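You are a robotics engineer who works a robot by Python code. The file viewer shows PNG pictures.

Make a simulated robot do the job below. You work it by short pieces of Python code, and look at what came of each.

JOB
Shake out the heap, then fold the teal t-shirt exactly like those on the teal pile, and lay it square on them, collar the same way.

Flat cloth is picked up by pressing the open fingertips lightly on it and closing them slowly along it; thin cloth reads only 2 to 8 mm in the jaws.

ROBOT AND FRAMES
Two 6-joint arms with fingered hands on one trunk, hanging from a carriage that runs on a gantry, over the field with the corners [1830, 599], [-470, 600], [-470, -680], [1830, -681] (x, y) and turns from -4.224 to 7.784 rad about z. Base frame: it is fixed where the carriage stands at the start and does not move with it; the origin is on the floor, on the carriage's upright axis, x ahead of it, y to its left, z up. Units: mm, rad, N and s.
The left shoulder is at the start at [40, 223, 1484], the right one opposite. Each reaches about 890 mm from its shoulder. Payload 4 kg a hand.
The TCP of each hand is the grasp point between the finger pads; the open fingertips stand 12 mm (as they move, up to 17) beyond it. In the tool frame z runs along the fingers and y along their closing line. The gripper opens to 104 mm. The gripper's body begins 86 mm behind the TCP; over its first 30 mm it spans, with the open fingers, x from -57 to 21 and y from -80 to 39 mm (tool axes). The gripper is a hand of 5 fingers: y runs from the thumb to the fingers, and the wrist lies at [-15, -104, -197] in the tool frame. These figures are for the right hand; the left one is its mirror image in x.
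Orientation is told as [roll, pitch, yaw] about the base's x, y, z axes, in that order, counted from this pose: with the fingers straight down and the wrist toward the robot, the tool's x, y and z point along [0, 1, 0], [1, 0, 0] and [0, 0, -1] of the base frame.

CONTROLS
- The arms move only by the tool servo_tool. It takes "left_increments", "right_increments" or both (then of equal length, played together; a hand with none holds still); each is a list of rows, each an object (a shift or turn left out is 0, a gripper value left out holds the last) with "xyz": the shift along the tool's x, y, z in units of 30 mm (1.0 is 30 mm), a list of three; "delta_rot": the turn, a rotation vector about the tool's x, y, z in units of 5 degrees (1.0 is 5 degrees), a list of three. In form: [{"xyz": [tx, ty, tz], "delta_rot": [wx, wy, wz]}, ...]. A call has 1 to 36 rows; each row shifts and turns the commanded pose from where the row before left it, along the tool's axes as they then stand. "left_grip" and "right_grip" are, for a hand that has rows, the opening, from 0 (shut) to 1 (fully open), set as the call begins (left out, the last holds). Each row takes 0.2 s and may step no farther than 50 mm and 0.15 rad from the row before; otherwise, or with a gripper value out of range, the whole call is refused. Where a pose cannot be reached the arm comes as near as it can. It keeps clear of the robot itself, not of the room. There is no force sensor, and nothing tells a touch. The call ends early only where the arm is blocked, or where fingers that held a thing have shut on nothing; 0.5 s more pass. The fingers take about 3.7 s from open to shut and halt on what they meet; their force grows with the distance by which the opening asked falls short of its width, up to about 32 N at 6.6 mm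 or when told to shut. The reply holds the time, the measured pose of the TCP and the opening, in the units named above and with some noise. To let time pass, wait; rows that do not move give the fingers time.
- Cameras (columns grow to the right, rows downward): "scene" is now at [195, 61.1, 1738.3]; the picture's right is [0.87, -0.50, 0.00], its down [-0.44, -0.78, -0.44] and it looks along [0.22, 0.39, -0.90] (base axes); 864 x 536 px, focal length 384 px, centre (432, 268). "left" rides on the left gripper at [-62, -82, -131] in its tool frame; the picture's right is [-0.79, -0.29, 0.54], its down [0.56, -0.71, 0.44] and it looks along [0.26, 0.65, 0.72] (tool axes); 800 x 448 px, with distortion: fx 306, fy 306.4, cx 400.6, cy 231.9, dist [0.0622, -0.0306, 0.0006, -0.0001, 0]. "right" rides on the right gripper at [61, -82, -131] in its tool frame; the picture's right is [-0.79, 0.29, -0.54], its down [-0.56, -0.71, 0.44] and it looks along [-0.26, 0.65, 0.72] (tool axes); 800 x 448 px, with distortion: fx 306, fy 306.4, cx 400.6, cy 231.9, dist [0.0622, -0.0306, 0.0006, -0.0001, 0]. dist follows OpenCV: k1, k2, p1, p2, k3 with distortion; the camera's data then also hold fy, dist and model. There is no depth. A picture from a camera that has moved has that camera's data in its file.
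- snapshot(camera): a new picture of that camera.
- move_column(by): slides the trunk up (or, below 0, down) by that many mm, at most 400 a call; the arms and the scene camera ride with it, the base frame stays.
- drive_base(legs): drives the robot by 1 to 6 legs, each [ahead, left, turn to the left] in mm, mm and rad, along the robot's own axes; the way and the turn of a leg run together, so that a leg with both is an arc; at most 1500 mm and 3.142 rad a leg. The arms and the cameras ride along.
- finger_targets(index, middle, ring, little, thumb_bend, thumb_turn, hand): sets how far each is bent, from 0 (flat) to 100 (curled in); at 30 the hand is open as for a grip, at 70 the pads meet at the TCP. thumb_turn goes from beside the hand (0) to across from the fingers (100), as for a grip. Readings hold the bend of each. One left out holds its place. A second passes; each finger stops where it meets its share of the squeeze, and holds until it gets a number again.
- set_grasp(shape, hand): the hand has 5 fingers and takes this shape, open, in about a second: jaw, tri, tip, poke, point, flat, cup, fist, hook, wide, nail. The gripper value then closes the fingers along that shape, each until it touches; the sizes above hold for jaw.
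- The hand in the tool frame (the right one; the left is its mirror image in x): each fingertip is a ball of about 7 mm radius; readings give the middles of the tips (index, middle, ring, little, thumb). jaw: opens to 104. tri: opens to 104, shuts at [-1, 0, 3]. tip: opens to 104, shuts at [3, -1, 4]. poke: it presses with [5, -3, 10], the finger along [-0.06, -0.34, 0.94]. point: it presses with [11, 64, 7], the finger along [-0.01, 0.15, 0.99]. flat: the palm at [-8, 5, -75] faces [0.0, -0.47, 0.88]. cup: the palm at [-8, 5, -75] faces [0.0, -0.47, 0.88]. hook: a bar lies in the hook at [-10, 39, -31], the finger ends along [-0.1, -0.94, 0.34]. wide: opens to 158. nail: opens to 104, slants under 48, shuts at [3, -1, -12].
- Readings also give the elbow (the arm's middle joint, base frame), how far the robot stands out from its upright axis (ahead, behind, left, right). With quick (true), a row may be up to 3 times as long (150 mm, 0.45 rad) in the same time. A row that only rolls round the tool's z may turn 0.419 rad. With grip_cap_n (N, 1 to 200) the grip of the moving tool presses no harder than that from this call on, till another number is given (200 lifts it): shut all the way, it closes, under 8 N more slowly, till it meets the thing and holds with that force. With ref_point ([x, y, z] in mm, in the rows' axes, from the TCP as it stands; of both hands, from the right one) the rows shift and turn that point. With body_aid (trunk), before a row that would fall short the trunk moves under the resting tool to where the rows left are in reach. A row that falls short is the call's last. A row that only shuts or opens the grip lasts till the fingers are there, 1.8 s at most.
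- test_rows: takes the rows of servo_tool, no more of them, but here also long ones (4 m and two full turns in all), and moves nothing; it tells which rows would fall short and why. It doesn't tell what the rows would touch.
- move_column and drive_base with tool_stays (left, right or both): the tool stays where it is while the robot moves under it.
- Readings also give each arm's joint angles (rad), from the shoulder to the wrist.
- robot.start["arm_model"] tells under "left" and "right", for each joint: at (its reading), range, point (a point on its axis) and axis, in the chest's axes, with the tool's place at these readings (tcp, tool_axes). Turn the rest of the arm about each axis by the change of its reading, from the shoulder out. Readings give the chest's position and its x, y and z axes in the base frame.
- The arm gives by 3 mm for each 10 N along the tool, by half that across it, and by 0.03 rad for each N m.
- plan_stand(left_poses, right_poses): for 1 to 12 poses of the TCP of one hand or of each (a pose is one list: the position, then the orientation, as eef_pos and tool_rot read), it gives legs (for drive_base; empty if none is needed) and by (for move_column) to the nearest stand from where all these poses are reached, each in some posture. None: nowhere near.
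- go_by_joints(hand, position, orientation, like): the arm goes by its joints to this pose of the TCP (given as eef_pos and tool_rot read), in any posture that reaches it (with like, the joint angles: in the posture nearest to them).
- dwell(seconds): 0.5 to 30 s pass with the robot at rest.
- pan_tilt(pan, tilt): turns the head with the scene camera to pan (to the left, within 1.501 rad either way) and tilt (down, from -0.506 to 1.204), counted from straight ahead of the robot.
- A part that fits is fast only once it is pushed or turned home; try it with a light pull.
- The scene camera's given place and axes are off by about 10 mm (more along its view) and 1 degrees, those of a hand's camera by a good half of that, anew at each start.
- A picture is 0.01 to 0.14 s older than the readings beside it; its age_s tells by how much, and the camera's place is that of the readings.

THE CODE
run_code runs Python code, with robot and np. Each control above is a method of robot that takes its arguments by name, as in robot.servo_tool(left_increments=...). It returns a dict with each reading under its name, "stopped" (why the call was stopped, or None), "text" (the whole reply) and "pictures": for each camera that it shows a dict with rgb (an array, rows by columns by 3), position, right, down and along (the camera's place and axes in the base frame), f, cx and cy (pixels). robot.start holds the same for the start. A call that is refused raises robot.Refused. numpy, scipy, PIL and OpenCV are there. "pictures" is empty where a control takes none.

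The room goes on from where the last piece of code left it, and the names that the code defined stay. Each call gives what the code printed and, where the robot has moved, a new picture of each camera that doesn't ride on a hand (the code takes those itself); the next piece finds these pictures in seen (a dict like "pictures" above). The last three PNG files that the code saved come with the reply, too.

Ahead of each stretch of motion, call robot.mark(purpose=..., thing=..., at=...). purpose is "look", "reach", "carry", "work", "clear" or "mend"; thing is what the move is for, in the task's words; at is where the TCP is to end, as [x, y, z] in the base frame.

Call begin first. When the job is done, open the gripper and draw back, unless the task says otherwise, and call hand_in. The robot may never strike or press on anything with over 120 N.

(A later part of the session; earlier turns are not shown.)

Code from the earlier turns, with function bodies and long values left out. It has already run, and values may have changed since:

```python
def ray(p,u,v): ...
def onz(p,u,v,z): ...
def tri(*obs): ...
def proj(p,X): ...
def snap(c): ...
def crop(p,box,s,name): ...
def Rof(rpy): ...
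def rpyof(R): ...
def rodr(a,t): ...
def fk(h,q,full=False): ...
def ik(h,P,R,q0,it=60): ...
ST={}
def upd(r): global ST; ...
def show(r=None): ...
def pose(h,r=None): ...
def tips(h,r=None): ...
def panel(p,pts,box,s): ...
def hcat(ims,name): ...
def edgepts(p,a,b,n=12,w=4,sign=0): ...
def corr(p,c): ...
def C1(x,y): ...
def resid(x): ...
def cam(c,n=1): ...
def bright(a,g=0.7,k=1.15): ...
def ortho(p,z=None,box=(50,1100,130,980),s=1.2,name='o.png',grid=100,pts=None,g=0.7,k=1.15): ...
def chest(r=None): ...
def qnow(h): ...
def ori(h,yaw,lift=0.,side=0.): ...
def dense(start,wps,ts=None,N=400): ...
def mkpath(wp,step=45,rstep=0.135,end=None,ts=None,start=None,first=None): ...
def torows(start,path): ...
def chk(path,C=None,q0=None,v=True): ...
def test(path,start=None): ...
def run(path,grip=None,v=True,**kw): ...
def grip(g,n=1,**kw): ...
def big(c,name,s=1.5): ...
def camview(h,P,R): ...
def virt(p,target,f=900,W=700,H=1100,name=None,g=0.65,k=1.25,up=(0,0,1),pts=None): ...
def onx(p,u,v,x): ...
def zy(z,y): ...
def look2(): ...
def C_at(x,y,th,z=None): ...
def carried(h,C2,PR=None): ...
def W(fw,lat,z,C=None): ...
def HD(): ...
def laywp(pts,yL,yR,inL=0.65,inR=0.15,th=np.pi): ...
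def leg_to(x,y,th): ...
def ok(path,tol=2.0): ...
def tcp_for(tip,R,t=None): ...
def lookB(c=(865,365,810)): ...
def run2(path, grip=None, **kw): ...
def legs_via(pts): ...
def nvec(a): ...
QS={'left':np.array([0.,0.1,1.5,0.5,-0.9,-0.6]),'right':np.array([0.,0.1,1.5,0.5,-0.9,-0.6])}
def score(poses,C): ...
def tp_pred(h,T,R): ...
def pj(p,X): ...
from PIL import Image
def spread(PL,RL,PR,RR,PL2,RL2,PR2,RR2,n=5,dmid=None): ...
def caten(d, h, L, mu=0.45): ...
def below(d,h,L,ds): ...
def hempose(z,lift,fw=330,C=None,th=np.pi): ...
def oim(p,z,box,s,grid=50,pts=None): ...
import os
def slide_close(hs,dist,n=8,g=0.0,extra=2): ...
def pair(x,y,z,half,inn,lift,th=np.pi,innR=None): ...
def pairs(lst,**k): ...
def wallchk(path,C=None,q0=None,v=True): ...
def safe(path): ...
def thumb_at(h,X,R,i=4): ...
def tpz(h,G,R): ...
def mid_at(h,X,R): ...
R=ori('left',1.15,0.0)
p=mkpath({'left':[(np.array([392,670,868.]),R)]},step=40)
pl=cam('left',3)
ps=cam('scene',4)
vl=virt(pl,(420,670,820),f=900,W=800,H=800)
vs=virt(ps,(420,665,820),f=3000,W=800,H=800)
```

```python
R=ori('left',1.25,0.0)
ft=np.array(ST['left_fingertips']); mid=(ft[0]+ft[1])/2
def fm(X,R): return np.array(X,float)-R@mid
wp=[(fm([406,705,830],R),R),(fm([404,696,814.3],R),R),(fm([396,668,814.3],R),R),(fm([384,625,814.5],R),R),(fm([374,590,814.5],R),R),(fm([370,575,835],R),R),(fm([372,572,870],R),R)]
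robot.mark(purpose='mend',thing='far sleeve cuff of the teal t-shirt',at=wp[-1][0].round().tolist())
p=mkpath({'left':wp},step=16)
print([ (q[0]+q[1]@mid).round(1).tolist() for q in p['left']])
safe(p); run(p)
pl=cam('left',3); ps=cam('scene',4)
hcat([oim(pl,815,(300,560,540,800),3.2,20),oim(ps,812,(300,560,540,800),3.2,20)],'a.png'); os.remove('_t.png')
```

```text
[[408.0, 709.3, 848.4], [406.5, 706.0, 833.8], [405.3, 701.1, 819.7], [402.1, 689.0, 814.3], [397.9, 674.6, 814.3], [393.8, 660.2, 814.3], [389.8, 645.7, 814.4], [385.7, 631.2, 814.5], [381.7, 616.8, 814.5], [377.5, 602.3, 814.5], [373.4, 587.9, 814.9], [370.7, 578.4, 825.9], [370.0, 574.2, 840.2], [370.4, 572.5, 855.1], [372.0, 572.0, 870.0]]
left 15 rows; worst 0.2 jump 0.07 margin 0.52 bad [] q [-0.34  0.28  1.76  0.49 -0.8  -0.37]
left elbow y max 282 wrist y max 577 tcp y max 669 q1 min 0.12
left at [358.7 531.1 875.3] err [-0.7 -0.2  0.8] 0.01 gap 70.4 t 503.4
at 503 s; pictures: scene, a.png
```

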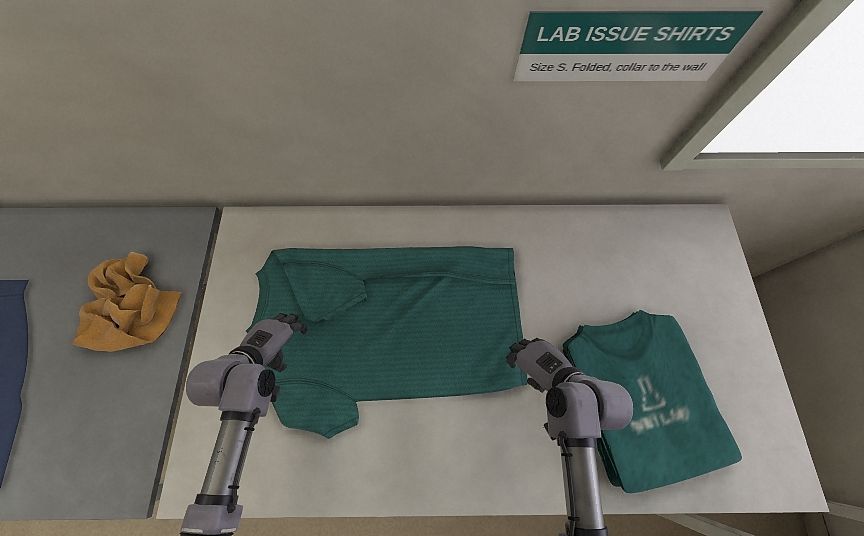

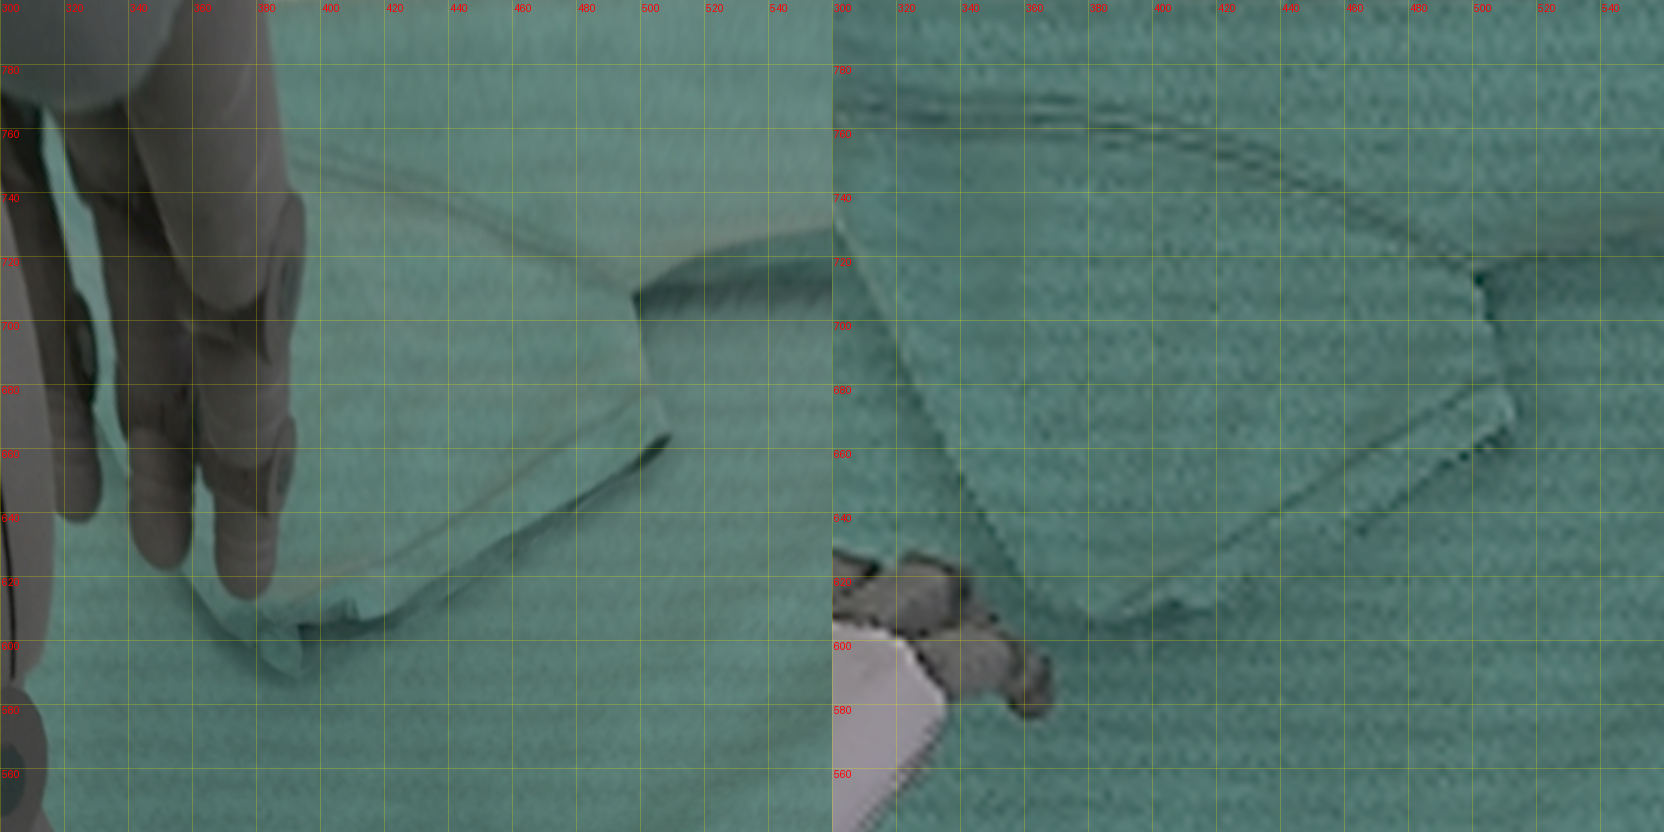

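```python
ps=cam('scene',4); pr=cam('right',3)
ortho(ps,z=805,box=(150,950,280,860),s=1.8,name='a.png',grid=50)
ortho(pr,z=803,box=(780,960,400,580),s=4.5,name='b.png',grid=20)
print(QS)
best=[]
for yl in [1.2,1.45]:
  for yr in [1.9,2.2]:
    poses={'left':[((362,372,811),ori('left',yl,0.02)),((365,520,960),ori('left',yl,-0.1)),((372,660,830),ori('left',yl,-0.1)),((392,800,820),ori('left',yl,0))],
           'right':[((888,470,811),ori('right',yr,0.02)),((888,520,880),ori('right',yr,0)),((888,565,825),ori('right',yr,0)),((880,660,818),ori('right',yr,0))]}
    for bx in [600,640,683]:
      for by in [174,210,240]:
        for bz in [1483,1420]:
            m,qs=score(poses,C_at(bx,by,1.565,bz)); best.append((round(m,3),yl,yr,bx,by,bz,qs))
best.sort(key=lambda t:-t[0])
for b in best[:8]: print(b[:6])
print(best[0][6])
for b in best:
    if b[3:6]==(683,174,1483): print(b)
```

```text
{'left': array([ 0. ,  0.1,  1.5,  0.5, -0.9, -0.6]), 'right': array([ 0. ,  0.1,  1.5,  0.5, -0.9, -0.6])}
(np.float64(0.107), 1.45, 1.9, 640, 174, 1420)
(np.float64(0.107), 1.45, 2.2, 640, 174, 1420)
(np.float64(0.105), 1.2, 1.9, 640, 174, 1420)
(np.float64(0.105), 1.2, 2.2, 640, 174, 1420)
(np.float64(0.092), 1.2, 2.2, 683, 174, 1420)
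(np.float64(0.092), 1.45, 2.2, 683, 174, 1420)
(np.float64(0.091), 1.2, 1.9, 640, 240, 1483)
(np.float64(0.091), 1.2, 2.2, 640, 240, 1483)
{'left': [[-0.79, 0.08, 1.97, 0.16, -0.52, -0.15], [-0.33, 0.09, 2.27, 0.12, -1.39, -0.05], [0.07, 0.02, 1.48, 0.1, -1.0, -0.14], [0.51, -0.01, 0.8, 0.09, -0.66, -0.17]], 'right': [[-0.5, 0.05, 1.9, 0.32, -0.78, -0.45], [-0.38, 0.05, 2.05, 0.26, -1.06, -0.36], [-0.23, 0.03, 1.77, 0.28, -0.93, -0.41], [0.05, 0.01, 1.47, 0.26, -0.91, -0.43]]}
(np.float64(-0.181), 1.45, 1.9, 683, 174, 1483, {'left': [[-0.69, 0.19, 1.7, 0.33, -0.35, -0.21], [-0.38, 0.27, 2.07, 0.24, -1.13, 0.01], [0.13, 0.11, 1.19, 0.23, -0.79, -0.21], [0.82, 0.06, 0.03, 0.41, -0.23, -0.49]], 'right': [[-0.42, -0.08, 1.66, 0.28, -0.63, -0.57], [-0.35, -0.11, 1.83, 0.18, -0.89, -0.47], [-0.18, -0.08, 1.52, 0.21, -0.74, -0.49], [0.11, -0.08, 1.18, 0.2, -0.69, -0.47]]})
(np.float64(-0.181), 1.45, 2.2, 683, 174, 1483, {'left': [[-0.69, 0.19, 1.7, 0.33, -0.35, -0.21], [-0.38, 0.27, 2.07, 0.24, -1.13, 0.01], [0.13, 0.11, 1.19, 0.23, -0.79, -0.21], [0.82, 0.06, 0.03, 0.41, -0.23, -0.49]], 'right': [[-0.38, 0.01, 1.67, 0.54, -0.8, -0.92], [-0.3, -0.01, 1.84, 0.42, -1.03, -0.77], [-0.13, -0.0, 1.52, 0.47, -0.89, -0.84], [0.17, -0.02, 1.16, 0.47, -0.84, -0.87]]})
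(np.float64(-0.281), 1.2, 1.9, 683, 174, 1483, {'left': [[-0.68, 0.3, 1.74, 0.71, -0.45, -0.65], [-0.37, 0.36, 2.07, 0.45, -1.13, -0.21], [0.16, 0.15, 1.18, 0.44, -0.86, -0.56], [0.68, 0.1, 0.37, 0.57, -0.51, -0.8]], 'right': [[-0.42, -0.08, 1.66, 0.28, -0.63, -0.57], [-0.35, -0.11, 1.83, 0.18, -0.89, -0.47], [-0.18, -0.08, 1.52, 0.21, -0.74, -0.49], [0.11, -0.08, 1.18, 0.2, -0.69, -0.47]]})
(np.float64(-0.281), 1.2, 2.2, 683, 174, 1483, {'left': [[-0.68, 0.3, 1.74, 0.71, -0.45, -0.65], [-0.37, 0.36, 2.07, 0.45, -1.13, -0.21], [0.16, 0.15, 1.18, 0.44, -0.86, -0.56], [0.68, 0.1, 0.37, 0.57, -0.51, -0.8]], 'right': [[-0.38, 0.01, 1.67, 0.54, -0.8, -0.92], [-0.3, -0.01, 1.84, 0.42, -1.03, -0.77], [-0.13, -0.0, 1.52, 0.47, -0.89, -0.84], [0.17, -0.02, 1.16, 0.47, -0.84, -0.87]]})
at 503 s; pictures: a.png, b.png
```

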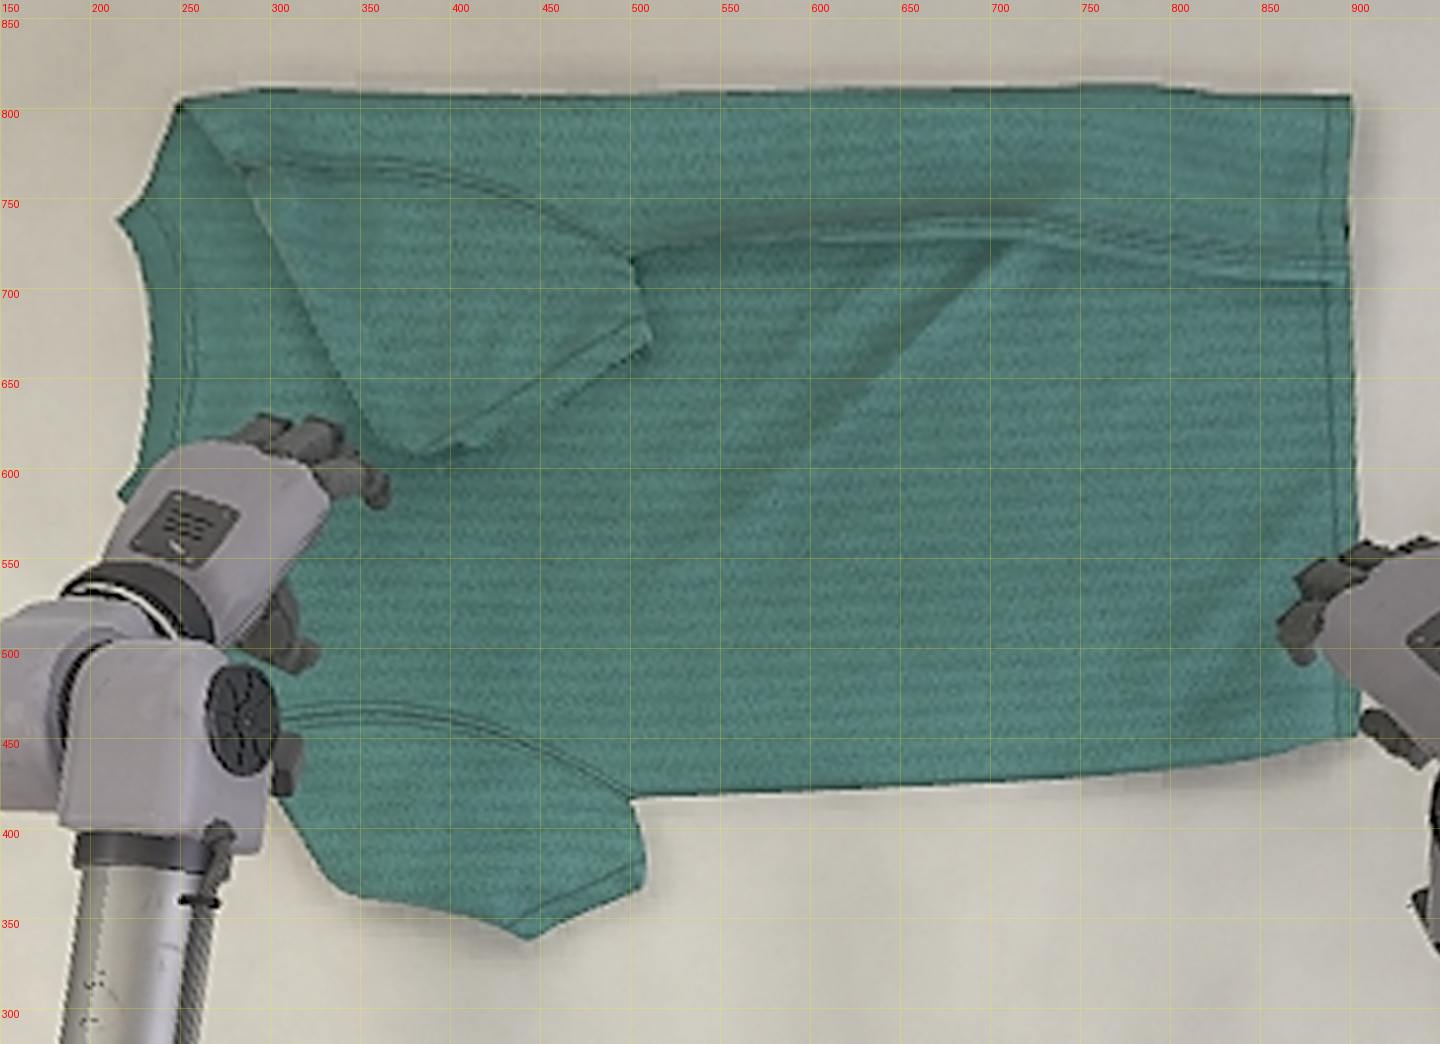

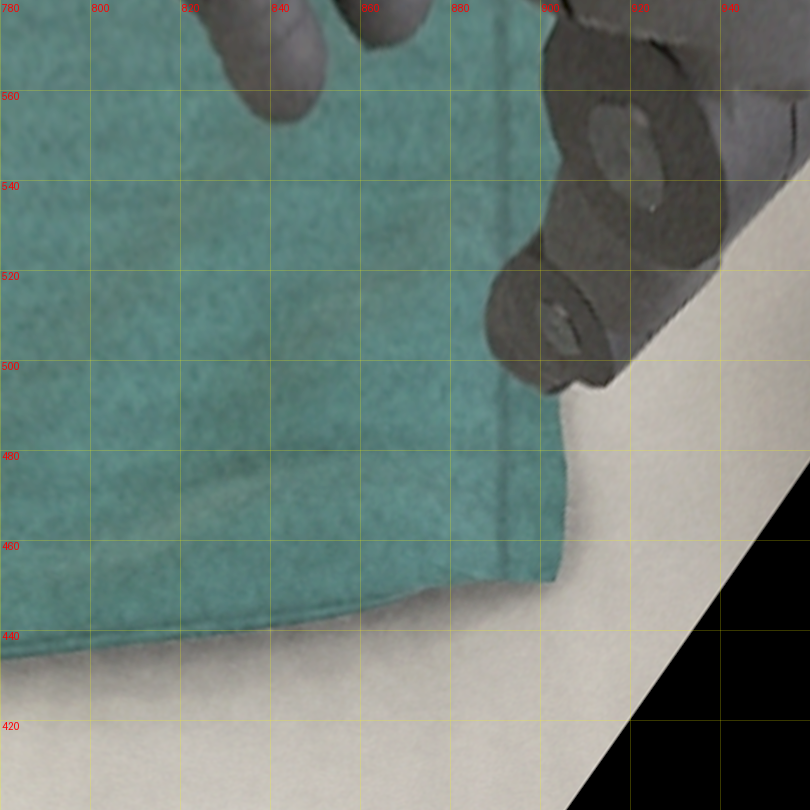

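```python
best=[]
for yl in [0.2,0.45]:
  for yr in [2.7,2.95]:
    poses={'left':[((366,372,811),ori('left',yl,0.02)),((372,520,935),ori('left',yl,0,-0.2)),((375,640,838),ori('left',yl,0,-0.5)),((392,735,820),ori('left',1.3,0))],
           'right':[((878,460,811),ori('right',yr,0.02)),((865,520,860),ori('right',yr,0,0.2)),((865,570,835),ori('right',yr,0,0.5))]}
    for bx in [620,683]:
      for by in [174,220]:
        for bz in [1483,1420,1390]:
            m,qs=score(poses,C_at(bx,by,1.565,bz)); best.append((round(float(m),3),yl,yr,bx,by,bz,qs))
best.sort(key=lambda t:-t[0])
for b in best[:10]: print(b[:6])
for b in best:
    if b[3:5]==(683,174) and b[1]==0.2 and b[2]==2.95: print(b)
print({k:v for k,v in ST.items() if 'stand' in k or 'out' in k})
```

```text
(0.151, 0.45, 2.7, 683, 220, 1420)
(0.132, 0.45, 2.7, 683, 174, 1390)
(0.112, 0.45, 2.7, 683, 220, 1390)
(0.104, 0.2, 2.7, 683, 220, 1420)
(0.097, 0.45, 2.7, 620, 174, 1420)
(0.097, 0.45, 2.95, 620, 174, 1420)
(0.095, 0.2, 2.7, 620, 174, 1390)
(0.095, 0.45, 2.7, 620, 174, 1390)
(0.093, 0.2, 2.7, 620, 220, 1420)
(0.093, 0.45, 2.7, 620, 220, 1420)
(-0.591, 0.2, 2.95, 683, 174, 1483, {'left': [[-0.46, 0.46, 1.62, 1.18, -1.11, -1.66], [-0.03, 0.46, 1.66, 1.14, -1.62, -1.22], [0.65, 0.22, 0.46, 0.79, -1.6, -1.58], [0.39, 0.09, 0.81, 0.45, -0.61, -0.57]], 'right': [[-0.22, 0.08, 1.57, 0.77, -1.28, -1.56], [0.02, 0.05, 1.48, 0.72, -1.57, -1.35], [0.54, 0.05, 0.56, 0.76, -1.52, -1.46]]})
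(-4.216, 0.2, 2.95, 683, 174, 1420, {'left': [[-0.58, 0.59, 1.88, 1.21, -1.09, -1.47], [-0.06, 0.58, 1.86, 1.26, -1.65, -1.04], [0.92, 0.24, 0.06, 0.76, -1.51, -1.68], [-0.0, 0.02, 2.17, -0.32, -1.6, -0.28]], 'right': [[-0.28, 0.1, 1.83, 0.76, -1.42, -1.42], [-0.02, 0.06, 1.73, 0.74, -1.72, -1.21], [0.35, 0.06, 1.1, 0.79, -1.77, -1.21]]})
(-4.931, 0.2, 2.95, 683, 174, 1390, {'left': [[-0.64, 0.68, 1.99, 1.24, -1.05, -1.37], [-0.06, 0.65, 1.94, 1.33, -1.65, -0.96], [0.88, 0.25, 0.22, 0.79, -1.64, -1.6], [0.15, 0.01, 2.31, -0.5, -1.8, -0.52]], 'right': [[-0.3, 0.11, 1.94, 0.76, -1.48, -1.35], [-0.02, 0.07, 1.83, 0.76, -1.79, -1.14], [0.32, 0.07, 1.26, 0.82, -1.86, -1.12]]})
{"left joints allow a turn about the tool's z of": [2.269, -3.316], 'stands out': [430.0, 140.0, 420.0, 320.0]}
at 503 s; pictures: none, as the robot has not moved
```

```python
robot.mark(purpose='reach',thing='near sleeve and hem corner of the teal t-shirt',at=[374,374,811])
r=upd(robot.move_column(by=-83,tool_stays='both')); print(r.get('stopped')); show()
RL=ori('left',0.27,0.02); RR=ori('right',2.98,0.02)
PL=np.array([350,368,0])+24.5*np.array([np.cos(0.27),np.sin(0.27),0]); PR=np.array([897,457,0])+24.5*np.array([np.cos(2.98),np.sin(2.98),0])
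PL[2]=848; PR[2]=848
p=mkpath({'left':[(PL,RL)],'right':[(PR,RR)]},end=18)
safe(p); run(p,grip={'left':0.35,'right':0.35})
pl=cam('left',3); pr=cam('right',3)
tl=tips('left'); tr=tips('right'); print(tl.round(0),tr.round(0))
hcat([oim(pl,806,(290,490,290,490),4,20,pts=tl[[0,1,2,4]]),oim(pr,804,(760,960,380,580),4,20,pts=tr[[0,1,2,4]])],'a.png'); os.remove('_t.png')
```

```text
None
time_s 505.2; left_eef_pos [358.8, 530.9, 875.0]; left_tool_rot [0.003, 0.007, 1.243]; left_finger_gap 70.4; right_eef_pos [876.2, 470.8, 899.9]; right_tool_rot [0.0, 0.002, 2.215]; right_finger_gap 35.0; robot x, y, heading [682.7, 173.1, 1.565]; chest position [682.9, 173.6, 1401.1]; trunk travel left (down, up) [-573.0, 227.0]; 
left 8 rows; worst 0.0 jump 0.14 margin 0.41 bad [] q [-0.7   0.75  2.1   1.22 -0.96 -1.22]
right 8 rows; worst 0.0 jump 0.08 margin 0.27 bad [] q [-0.3   0.11  2.02  0.75 -1.56 -1.32]
left elbow y max 107 wrist y max 424 tcp y max 511 q1 min 0.45
right elbow y max 141 wrist y max 458 tcp y max 470 q1 min -0.03
left at [374.7 374.8 848.3] err [1.1 0.3 0.3] 0.008 gap 36.0 t 507.4
right at [873.1 461.4 847.7] err [ 0.3  0.5 -0.3] 0.002 gap 36.6 t 507.4
[[401. 374. 845.]
 [395. 390. 846.]
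 [392. 408. 849.]
 [386. 429. 861.]
 [350. 368. 844.]] [[847. 459. 844.]
 [850. 475. 844.]
 [852. 492. 847.]
 [856. 514. 860.]
 [899. 458. 844.]]
at 507 s; pictures: scene, a.png
```

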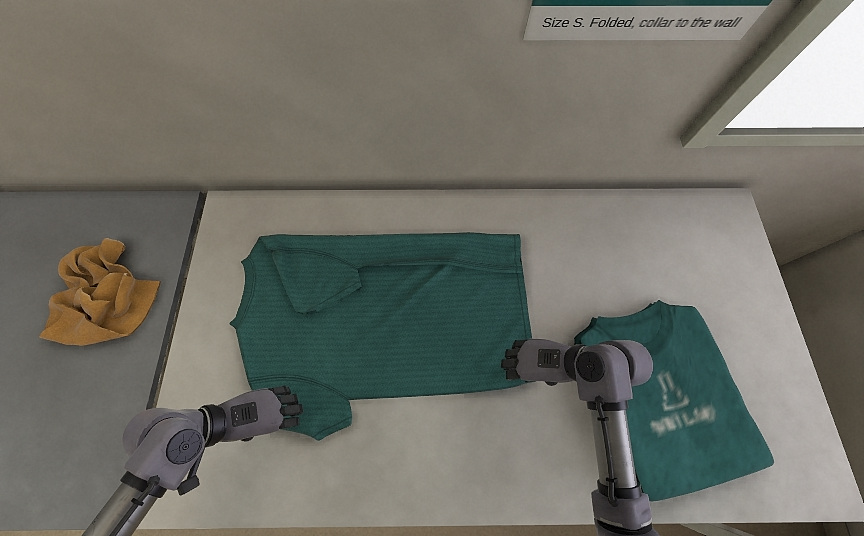

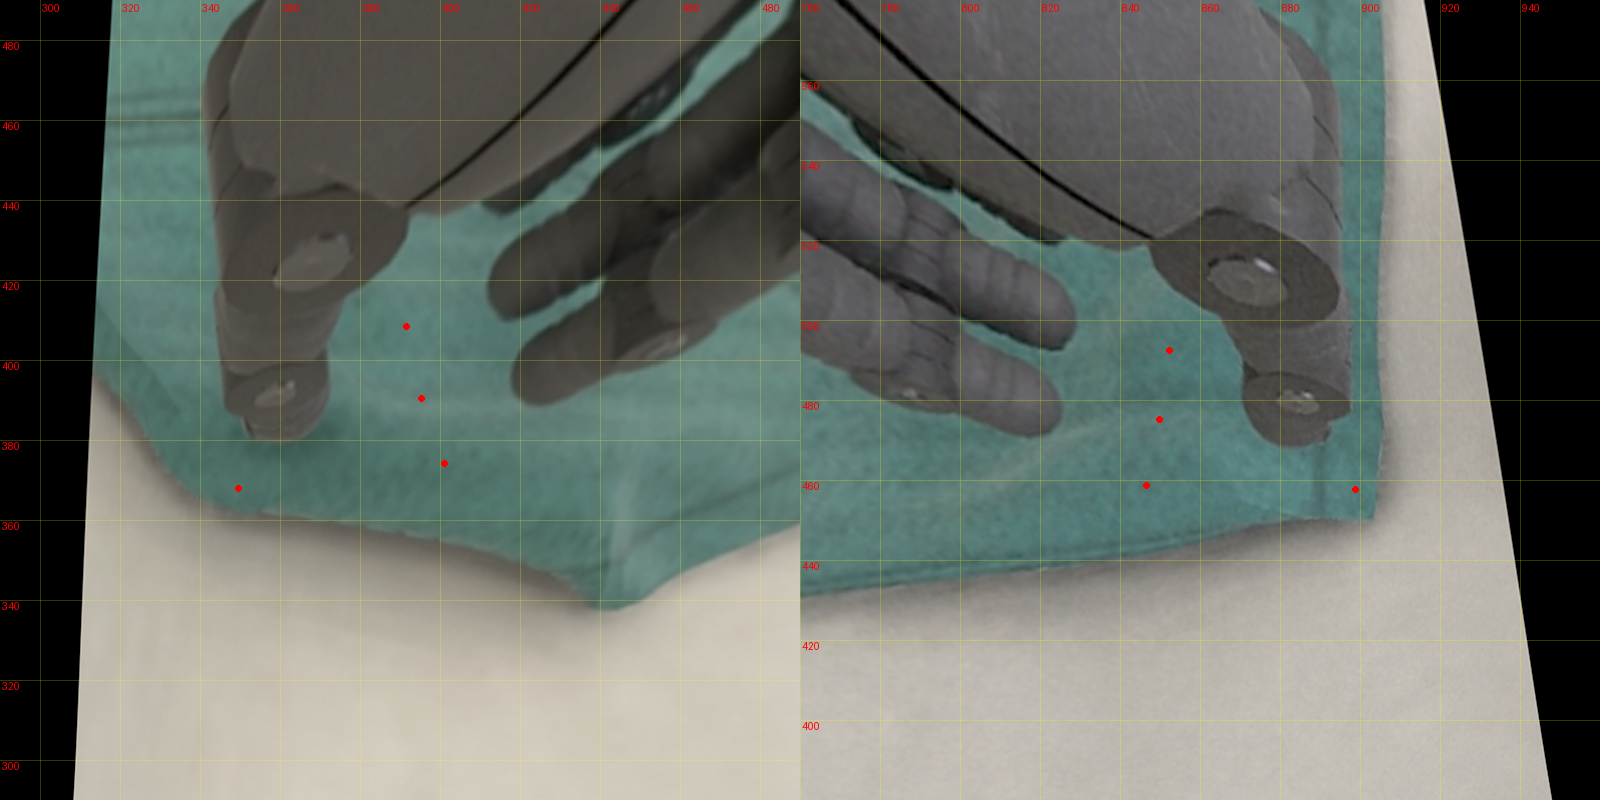

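```python
PL=np.array([376,375.5,811.8]); PR=np.array([871.5,460.5,811.0])
p=mkpath({'left':[(PL,RL)],'right':[(PR,RR)]},end=8)
safe(p); run(p)
slide_close(['left','right'],17,n=8)
pl=cam('left',2); pr=cam('right',2)
vl=virt(pl,pose('left')[0],f=600,W=800,H=700); vr=virt(pr,pose('right')[0],f=600,W=800,H=700)
hcat([vl['im'],vr['im']],'a.png')
```

```text
left 3 rows; worst 0.0 jump 0.07 margin 0.47 bad [] q [-0.63  0.61  1.98  1.18 -1.04 -1.34]
right 3 rows; worst 0.1 jump 0.06 margin 0.48 bad [] q [-0.28  0.09  1.89  0.74 -1.49 -1.4 ]
left elbow y max 75 wrist y max 361 tcp y max 376 q1 min 0.61
right elbow y max 146 wrist y max 458 tcp y max 461 q1 min 0.09
left at [376.4 375.5 813.7] err [0.4 0.  1.9] 0.006 gap 36.0 t 508.5
right at [871.  460.8 813.3] err [-0.5  0.3  2.3] 0.002 gap 37.5 t 508.5
left gap 0.0 pos [391.2, 380.8, 814.3] bend [70.0, 71.0, 71.0, 72.0, 70.0, 100.0] t 511.0 None
right gap 0.0 pos [853.9, 464.6, 813.9] bend [70.0, 71.0, 71.0, 72.0, 70.0, 100.0] t 511.0 None
at 511 s; pictures: scene, a.png
```

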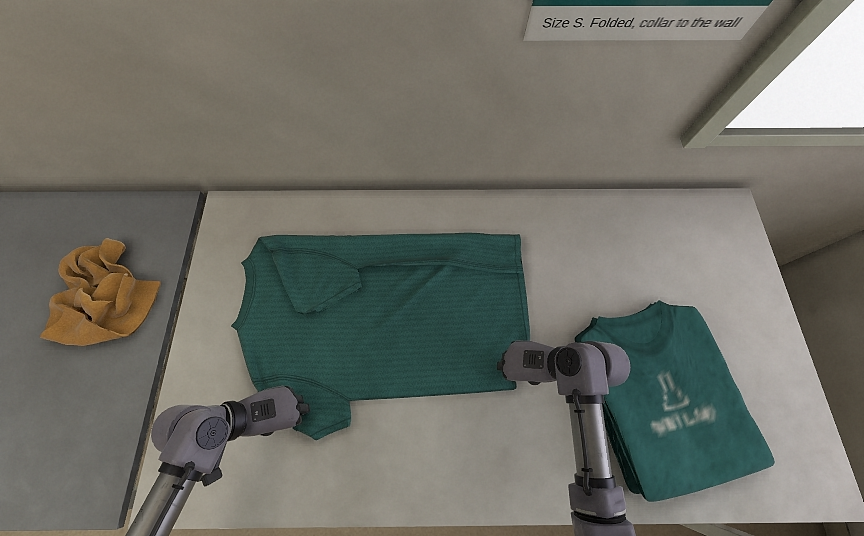

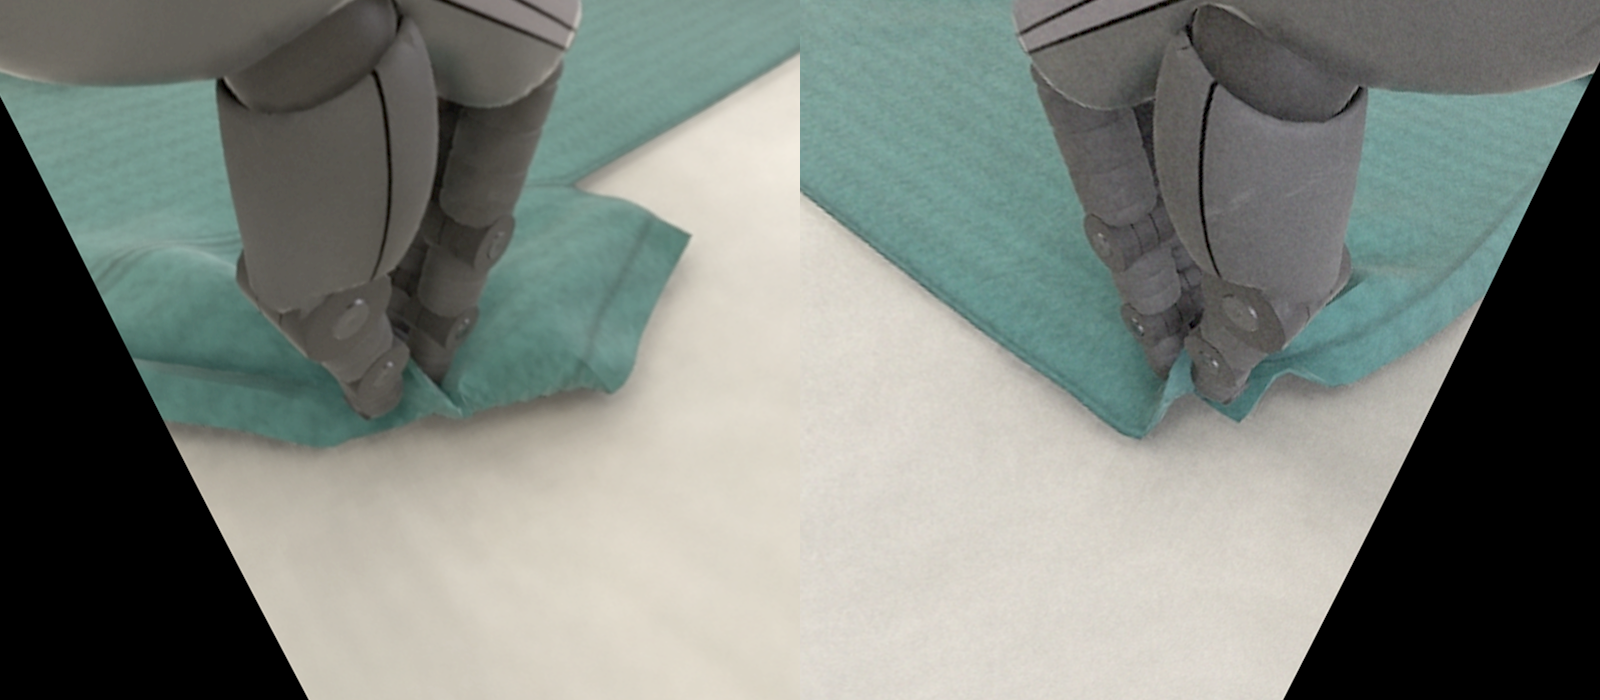

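```python
robot.mark(purpose='work',thing='near side of the teal t-shirt',at=[391,632,838])
def OL(s): return ori('left',0.3,0.02,-s)
def OR_(s): return ori('right',2.95,0.02,s)
wl=[(np.array([390,392,850.]),OL(0)),(np.array([389,440,905.]),OL(0.08)),(np.array([389,505,932.]),OL(0.2))]
wr=[(np.array([855,470,828.]),OR_(0)),(np.array([856,490,850.]),OR_(0.08)),(np.array([856,519,862.]),OR_(0.2))]
p=mkpath({'left':wl,'right':wr},step=26,first=12)
safe(p); run(p)
ps=cam('scene',3); pl=cam('left',2); pr=cam('right',2)
ortho(ps,z=805,box=(150,950,280,860),s=1.6,name='a.png',grid=50)
hcat([Image.fromarray(bright(pl['rgb'])),Image.fromarray(bright(pr['rgb']))],'b.png')
```

```text
left 8 rows; worst 0.0 jump 0.12 margin 0.35 bad [] q [-0.16  0.64  2.    1.3  -1.52 -0.89]
right 8 rows; worst 0.1 jump 0.05 margin 0.25 bad [] q [-0.03  0.06  1.8   0.76 -1.76 -1.16]
left elbow y max 202 wrist y max 524 tcp y max 505 q1 min 0.59
right elbow y max 234 wrist y max 551 tcp y max 519 q1 min 0.02
left at [388.6 504.8 927.9] err [-0.4 -0.2 -4.1] 0.01 gap 0.0 t 513.7
right at [856.6 516.4 860. ] err [ 0.6 -2.6 -2. ] 0.005 gap 0.0 t 513.7
at 515 s; pictures: scene, a.png, b.png
```

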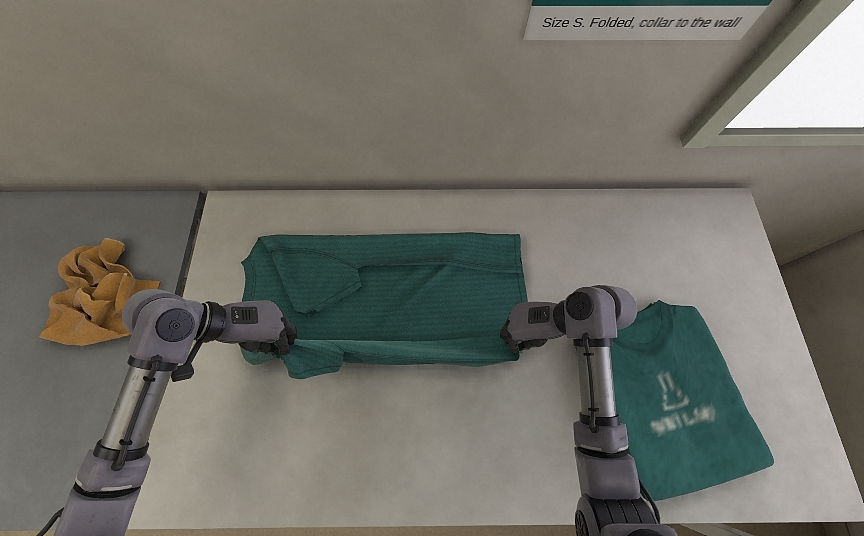

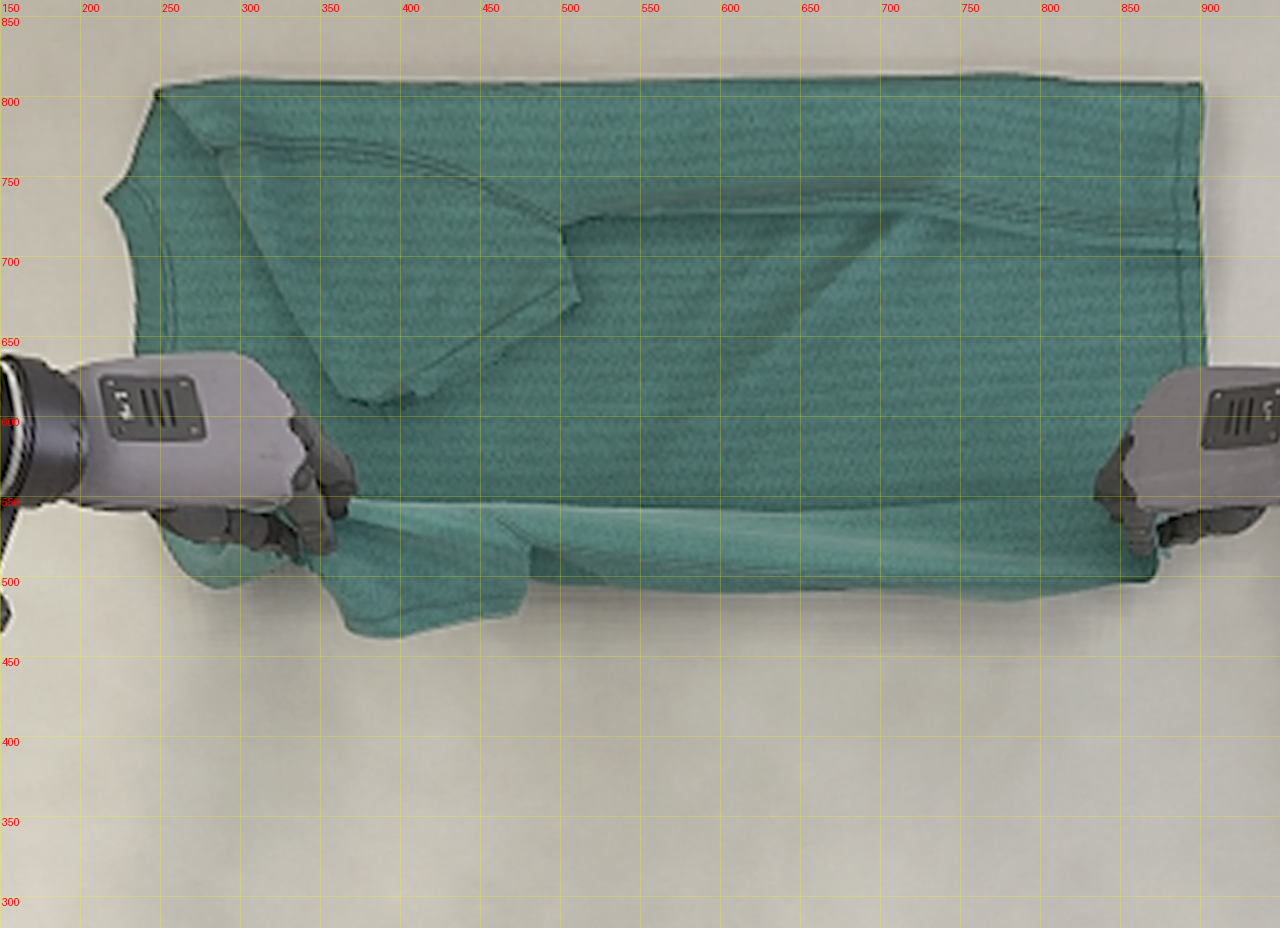

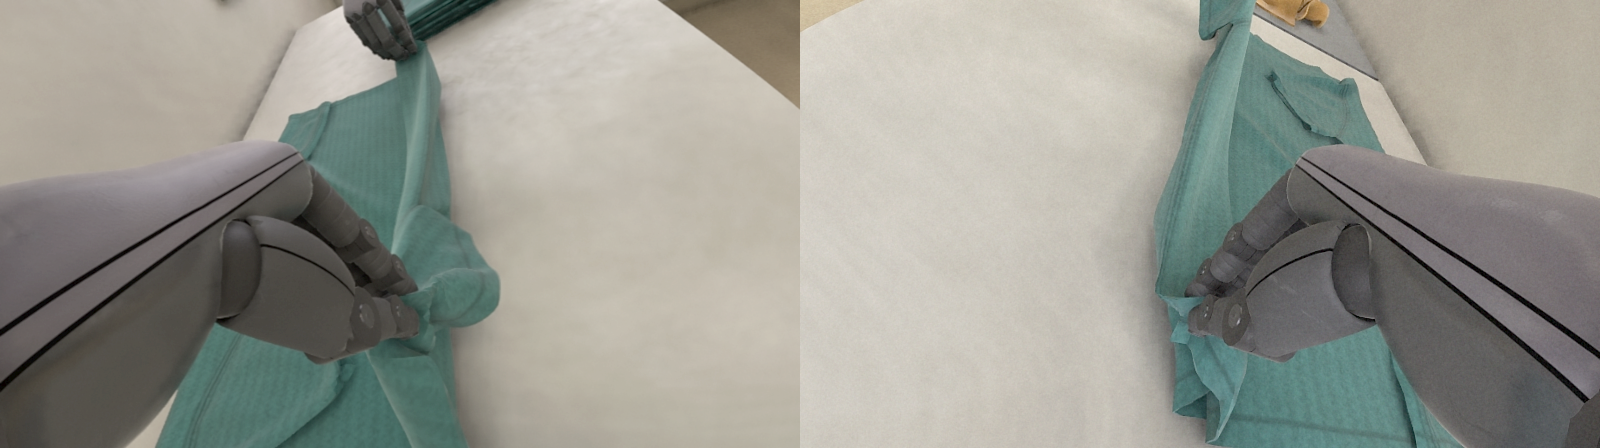

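```python
wl=[(np.array([389,570,918.]),OL(0.33)),(np.array([390,615,880.]),OL(0.42)),(np.array([390,630,852.]),OL(0.45))]
wr=[(np.array([856,546,860.]),OR_(0.33)),(np.array([856,562,851.]),OR_(0.42)),(np.array([856,568,843.]),OR_(0.45))]
p=mkpath({'left':wl,'right':wr},step=26,end=12)
for h in p:
    P,R_=p[h][-1]; print(h,(P+np.array(ST[h+'_fingertips'])@R_.T).round(0).tolist())
safe(p); run(p)
ps=cam('scene',3); pl=cam('left',2); pr=cam('right',2)
ortho(ps,z=807,box=(150,950,400,860),s=1.8,name='a.png',grid=50)
hcat([oim(pl,807,(200,520,460,780),2.5,20),oim(pr,807,(640,960,460,780),2.5,20)],'b.png'); os.remove('_t.png')
```

```text
left [[397.0, 624.0, 850.0], [392.0, 638.0, 844.0], [384.0, 652.0, 840.0], [379.0, 673.0, 845.0], [380.0, 627.0, 848.0]]
right [[851.0, 561.0, 843.0], [853.0, 576.0, 834.0], [860.0, 591.0, 830.0], [864.0, 612.0, 836.0], [865.0, 566.0, 838.0]]
left 7 rows; worst 0.1 jump 0.2 margin 0.2 bad [] q [ 0.54  0.29  0.88  0.97 -1.74 -1.28]
right 7 rows; worst 0.0 jump 0.09 margin 0.17 bad [] q [ 0.28  0.06  1.32  0.82 -1.82 -1.13]
left elbow y max 409 wrist y max 692 tcp y max 630 q1 min 0.29
right elbow y max 335 wrist y max 644 tcp y max 568 q1 min 0.06
left at [391.5 630.7 851.8] err [ 1.5  0.7 -0.2] 0.006 gap 0.0 t 517.0
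right at [856.4 569.  842.6] err [ 0.4  1.  -0.4] 0.006 gap 0.0 t 517.0
at 517 s; pictures: scene, a.png, b.png
```

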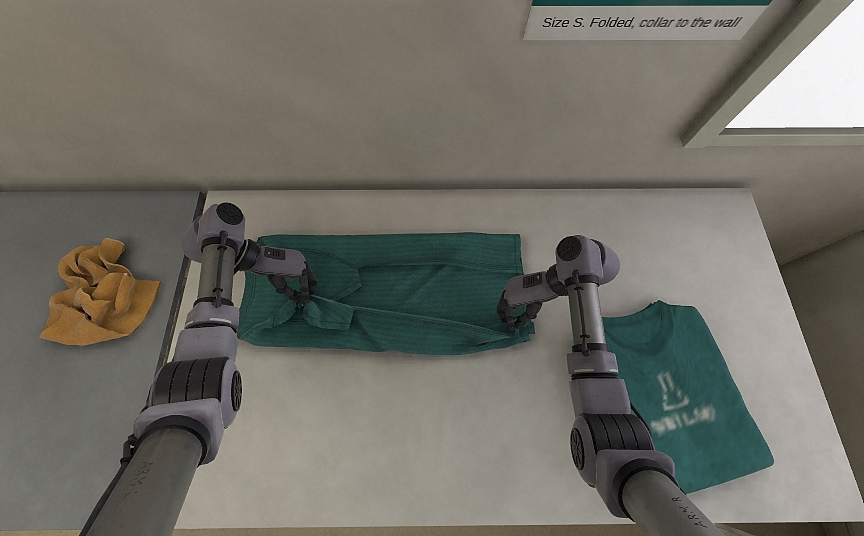

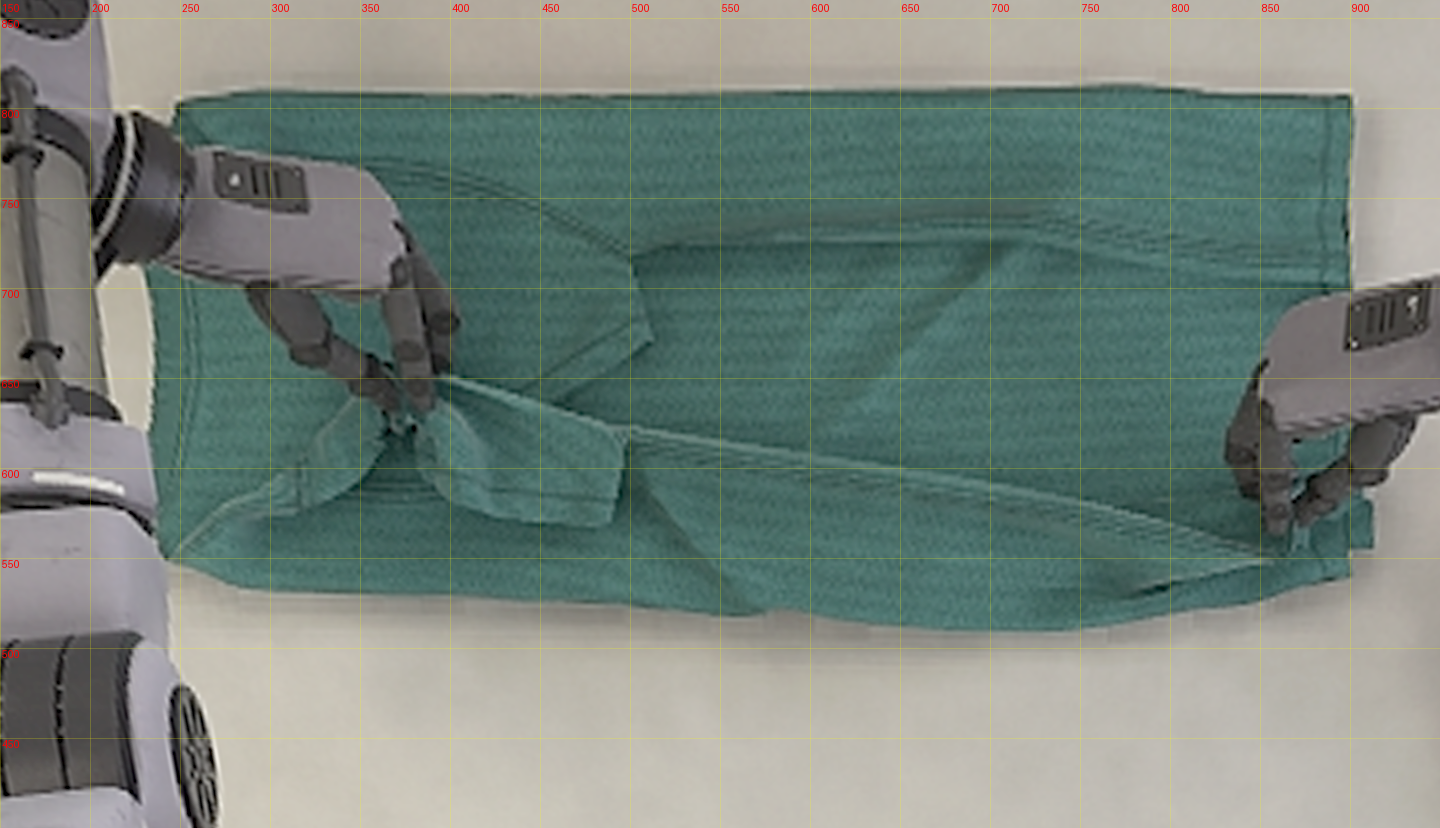

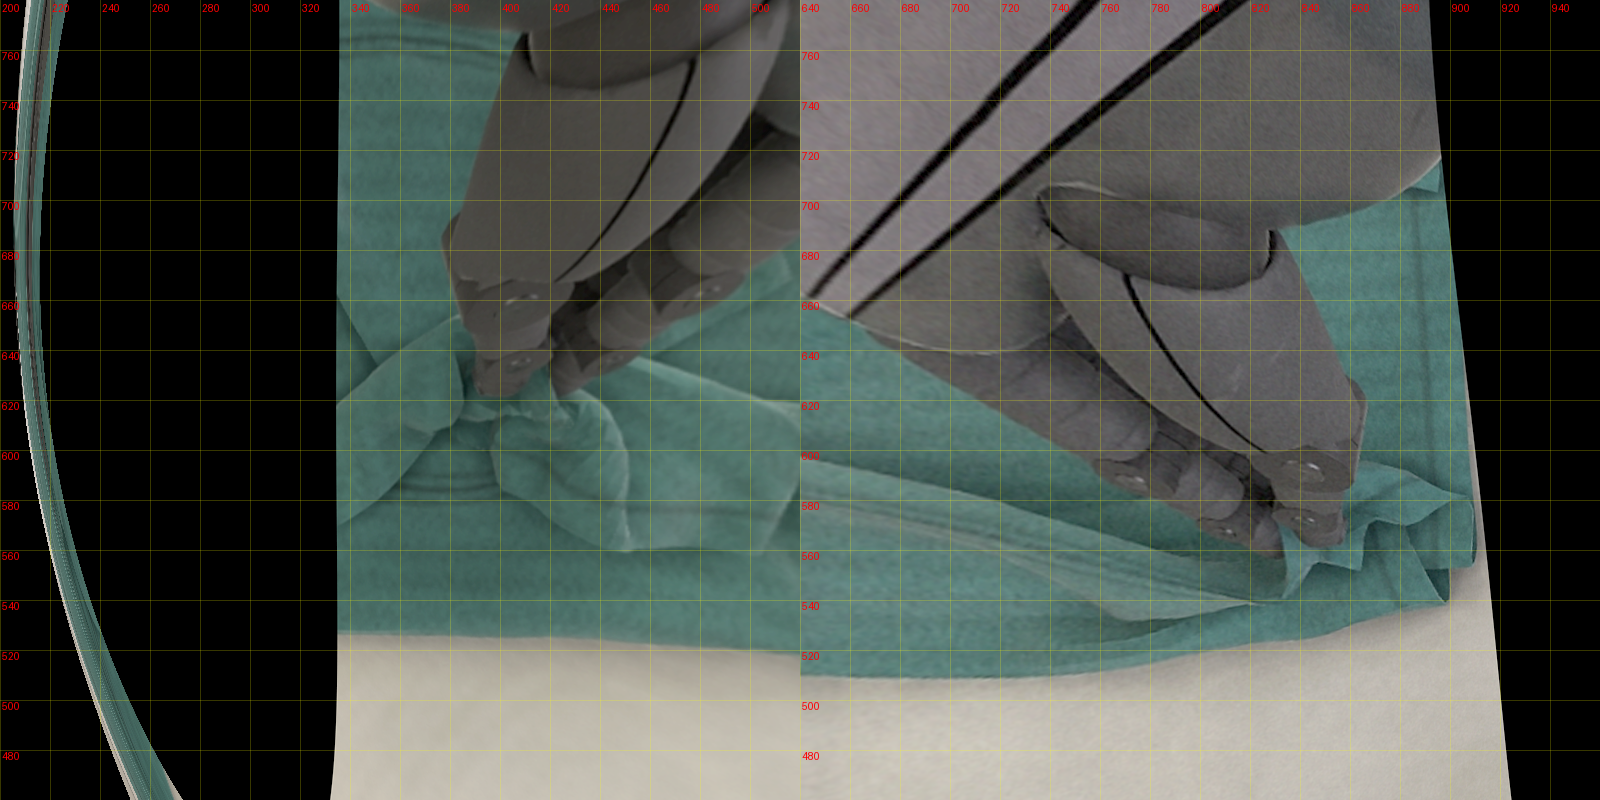

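```python
wl=[(np.array([386,633,830.]),OL(0.45))]
wr=[(np.array([859,570,828.]),OR_(0.45))]
p=mkpath({'left':wl,'right':wr},step=12)
safe(p); run(p)
robot.mark(purpose='clear',thing='near side of the teal t-shirt',at=[400,560,885])
wl=[(np.array([386,636,832.]),OL(0.45)),(np.array([386,640,840.]),OL(0.45)),(np.array([388,636,875.]),OL(0.35)),(np.array([400,560,890.]),ori('left',0.4,0.0,0.1))]
wr=[(np.array([859,573,830.]),OR_(0.45)),(np.array([859,577,838.]),OR_(0.45)),(np.array([858,575,870.]),OR_(0.35)),(np.array([835,520,885.]),ori('right',2.85,0.0,-0.05))]
p={'left':wl[:2],'right':wr[:2]}
p2=mkpath({'left':wl[2:],'right':wr[2:]},step=30,first=14,start={'left':wl[1],'right':wr[1]})
p={h:[pose(h)]+p[h]+p2[h] for h in p}
safe(p); run2(p,grip={'left':0.55,'right':0.55})
ps=cam('scene',4); pl=cam('left',3); pr=cam('right',3)
ortho(ps,z=808,box=(150,950,400,860),s=1.8,name='a.png',grid=50)
hcat([oim(pl,812,(260,580,460,780),2.5,20),oim(pr,810,(620,940,460,780),2.5,20)],'b.png'); os.remove('_t.png')
```

```text
left 2 rows; worst 0.2 jump 0.15 margin 0.3 bad [] q [ 0.64  0.27  0.62  0.93 -1.66 -1.41]
right 2 rows; worst 0.2 jump 0.04 margin 0.21 bad [] q [ 0.29  0.06  1.24  0.81 -1.78 -1.18]
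left elbow y max 437 wrist y max 695 tcp y max 633 q1 min 0.27
right elbow y max 341 wrist y max 646 tcp y max 570 q1 min 0.06
left at [385.9 632.8 830.6] err [-0.1 -0.2  0.6] 0.005 gap 0.0 t 518.2
right at [858.4 569.9 827.7] err [-0.6 -0.1 -0.3] 0.006 gap 0.0 t 518.2
left 9 rows; worst 0.2 jump 0.27 margin 0.26 bad [] q [-0.16  0.41  1.96  0.92 -1.34 -1.05]
right 9 rows; worst 0.1 jump 0.15 margin 0.17 bad [] q [-0.17 -0.1   2.03  0.51 -1.62 -1.24]
left elbow y max 441 wrist y max 702 tcp y max 640 q1 min 0.27
right elbow y max 346 wrist y max 653 tcp y max 577 q1 min -0.1
left at [399.4 560.1 889.9] err [-0.6  0.1 -0.1] 0.003 gap 56.4 t 521.6
right at [835.2 520.9 885.3] err [0.2 0.9 0.3] 0.005 gap 56.4 t 521.6
at 522 s; pictures: scene, a.png, b.png
```

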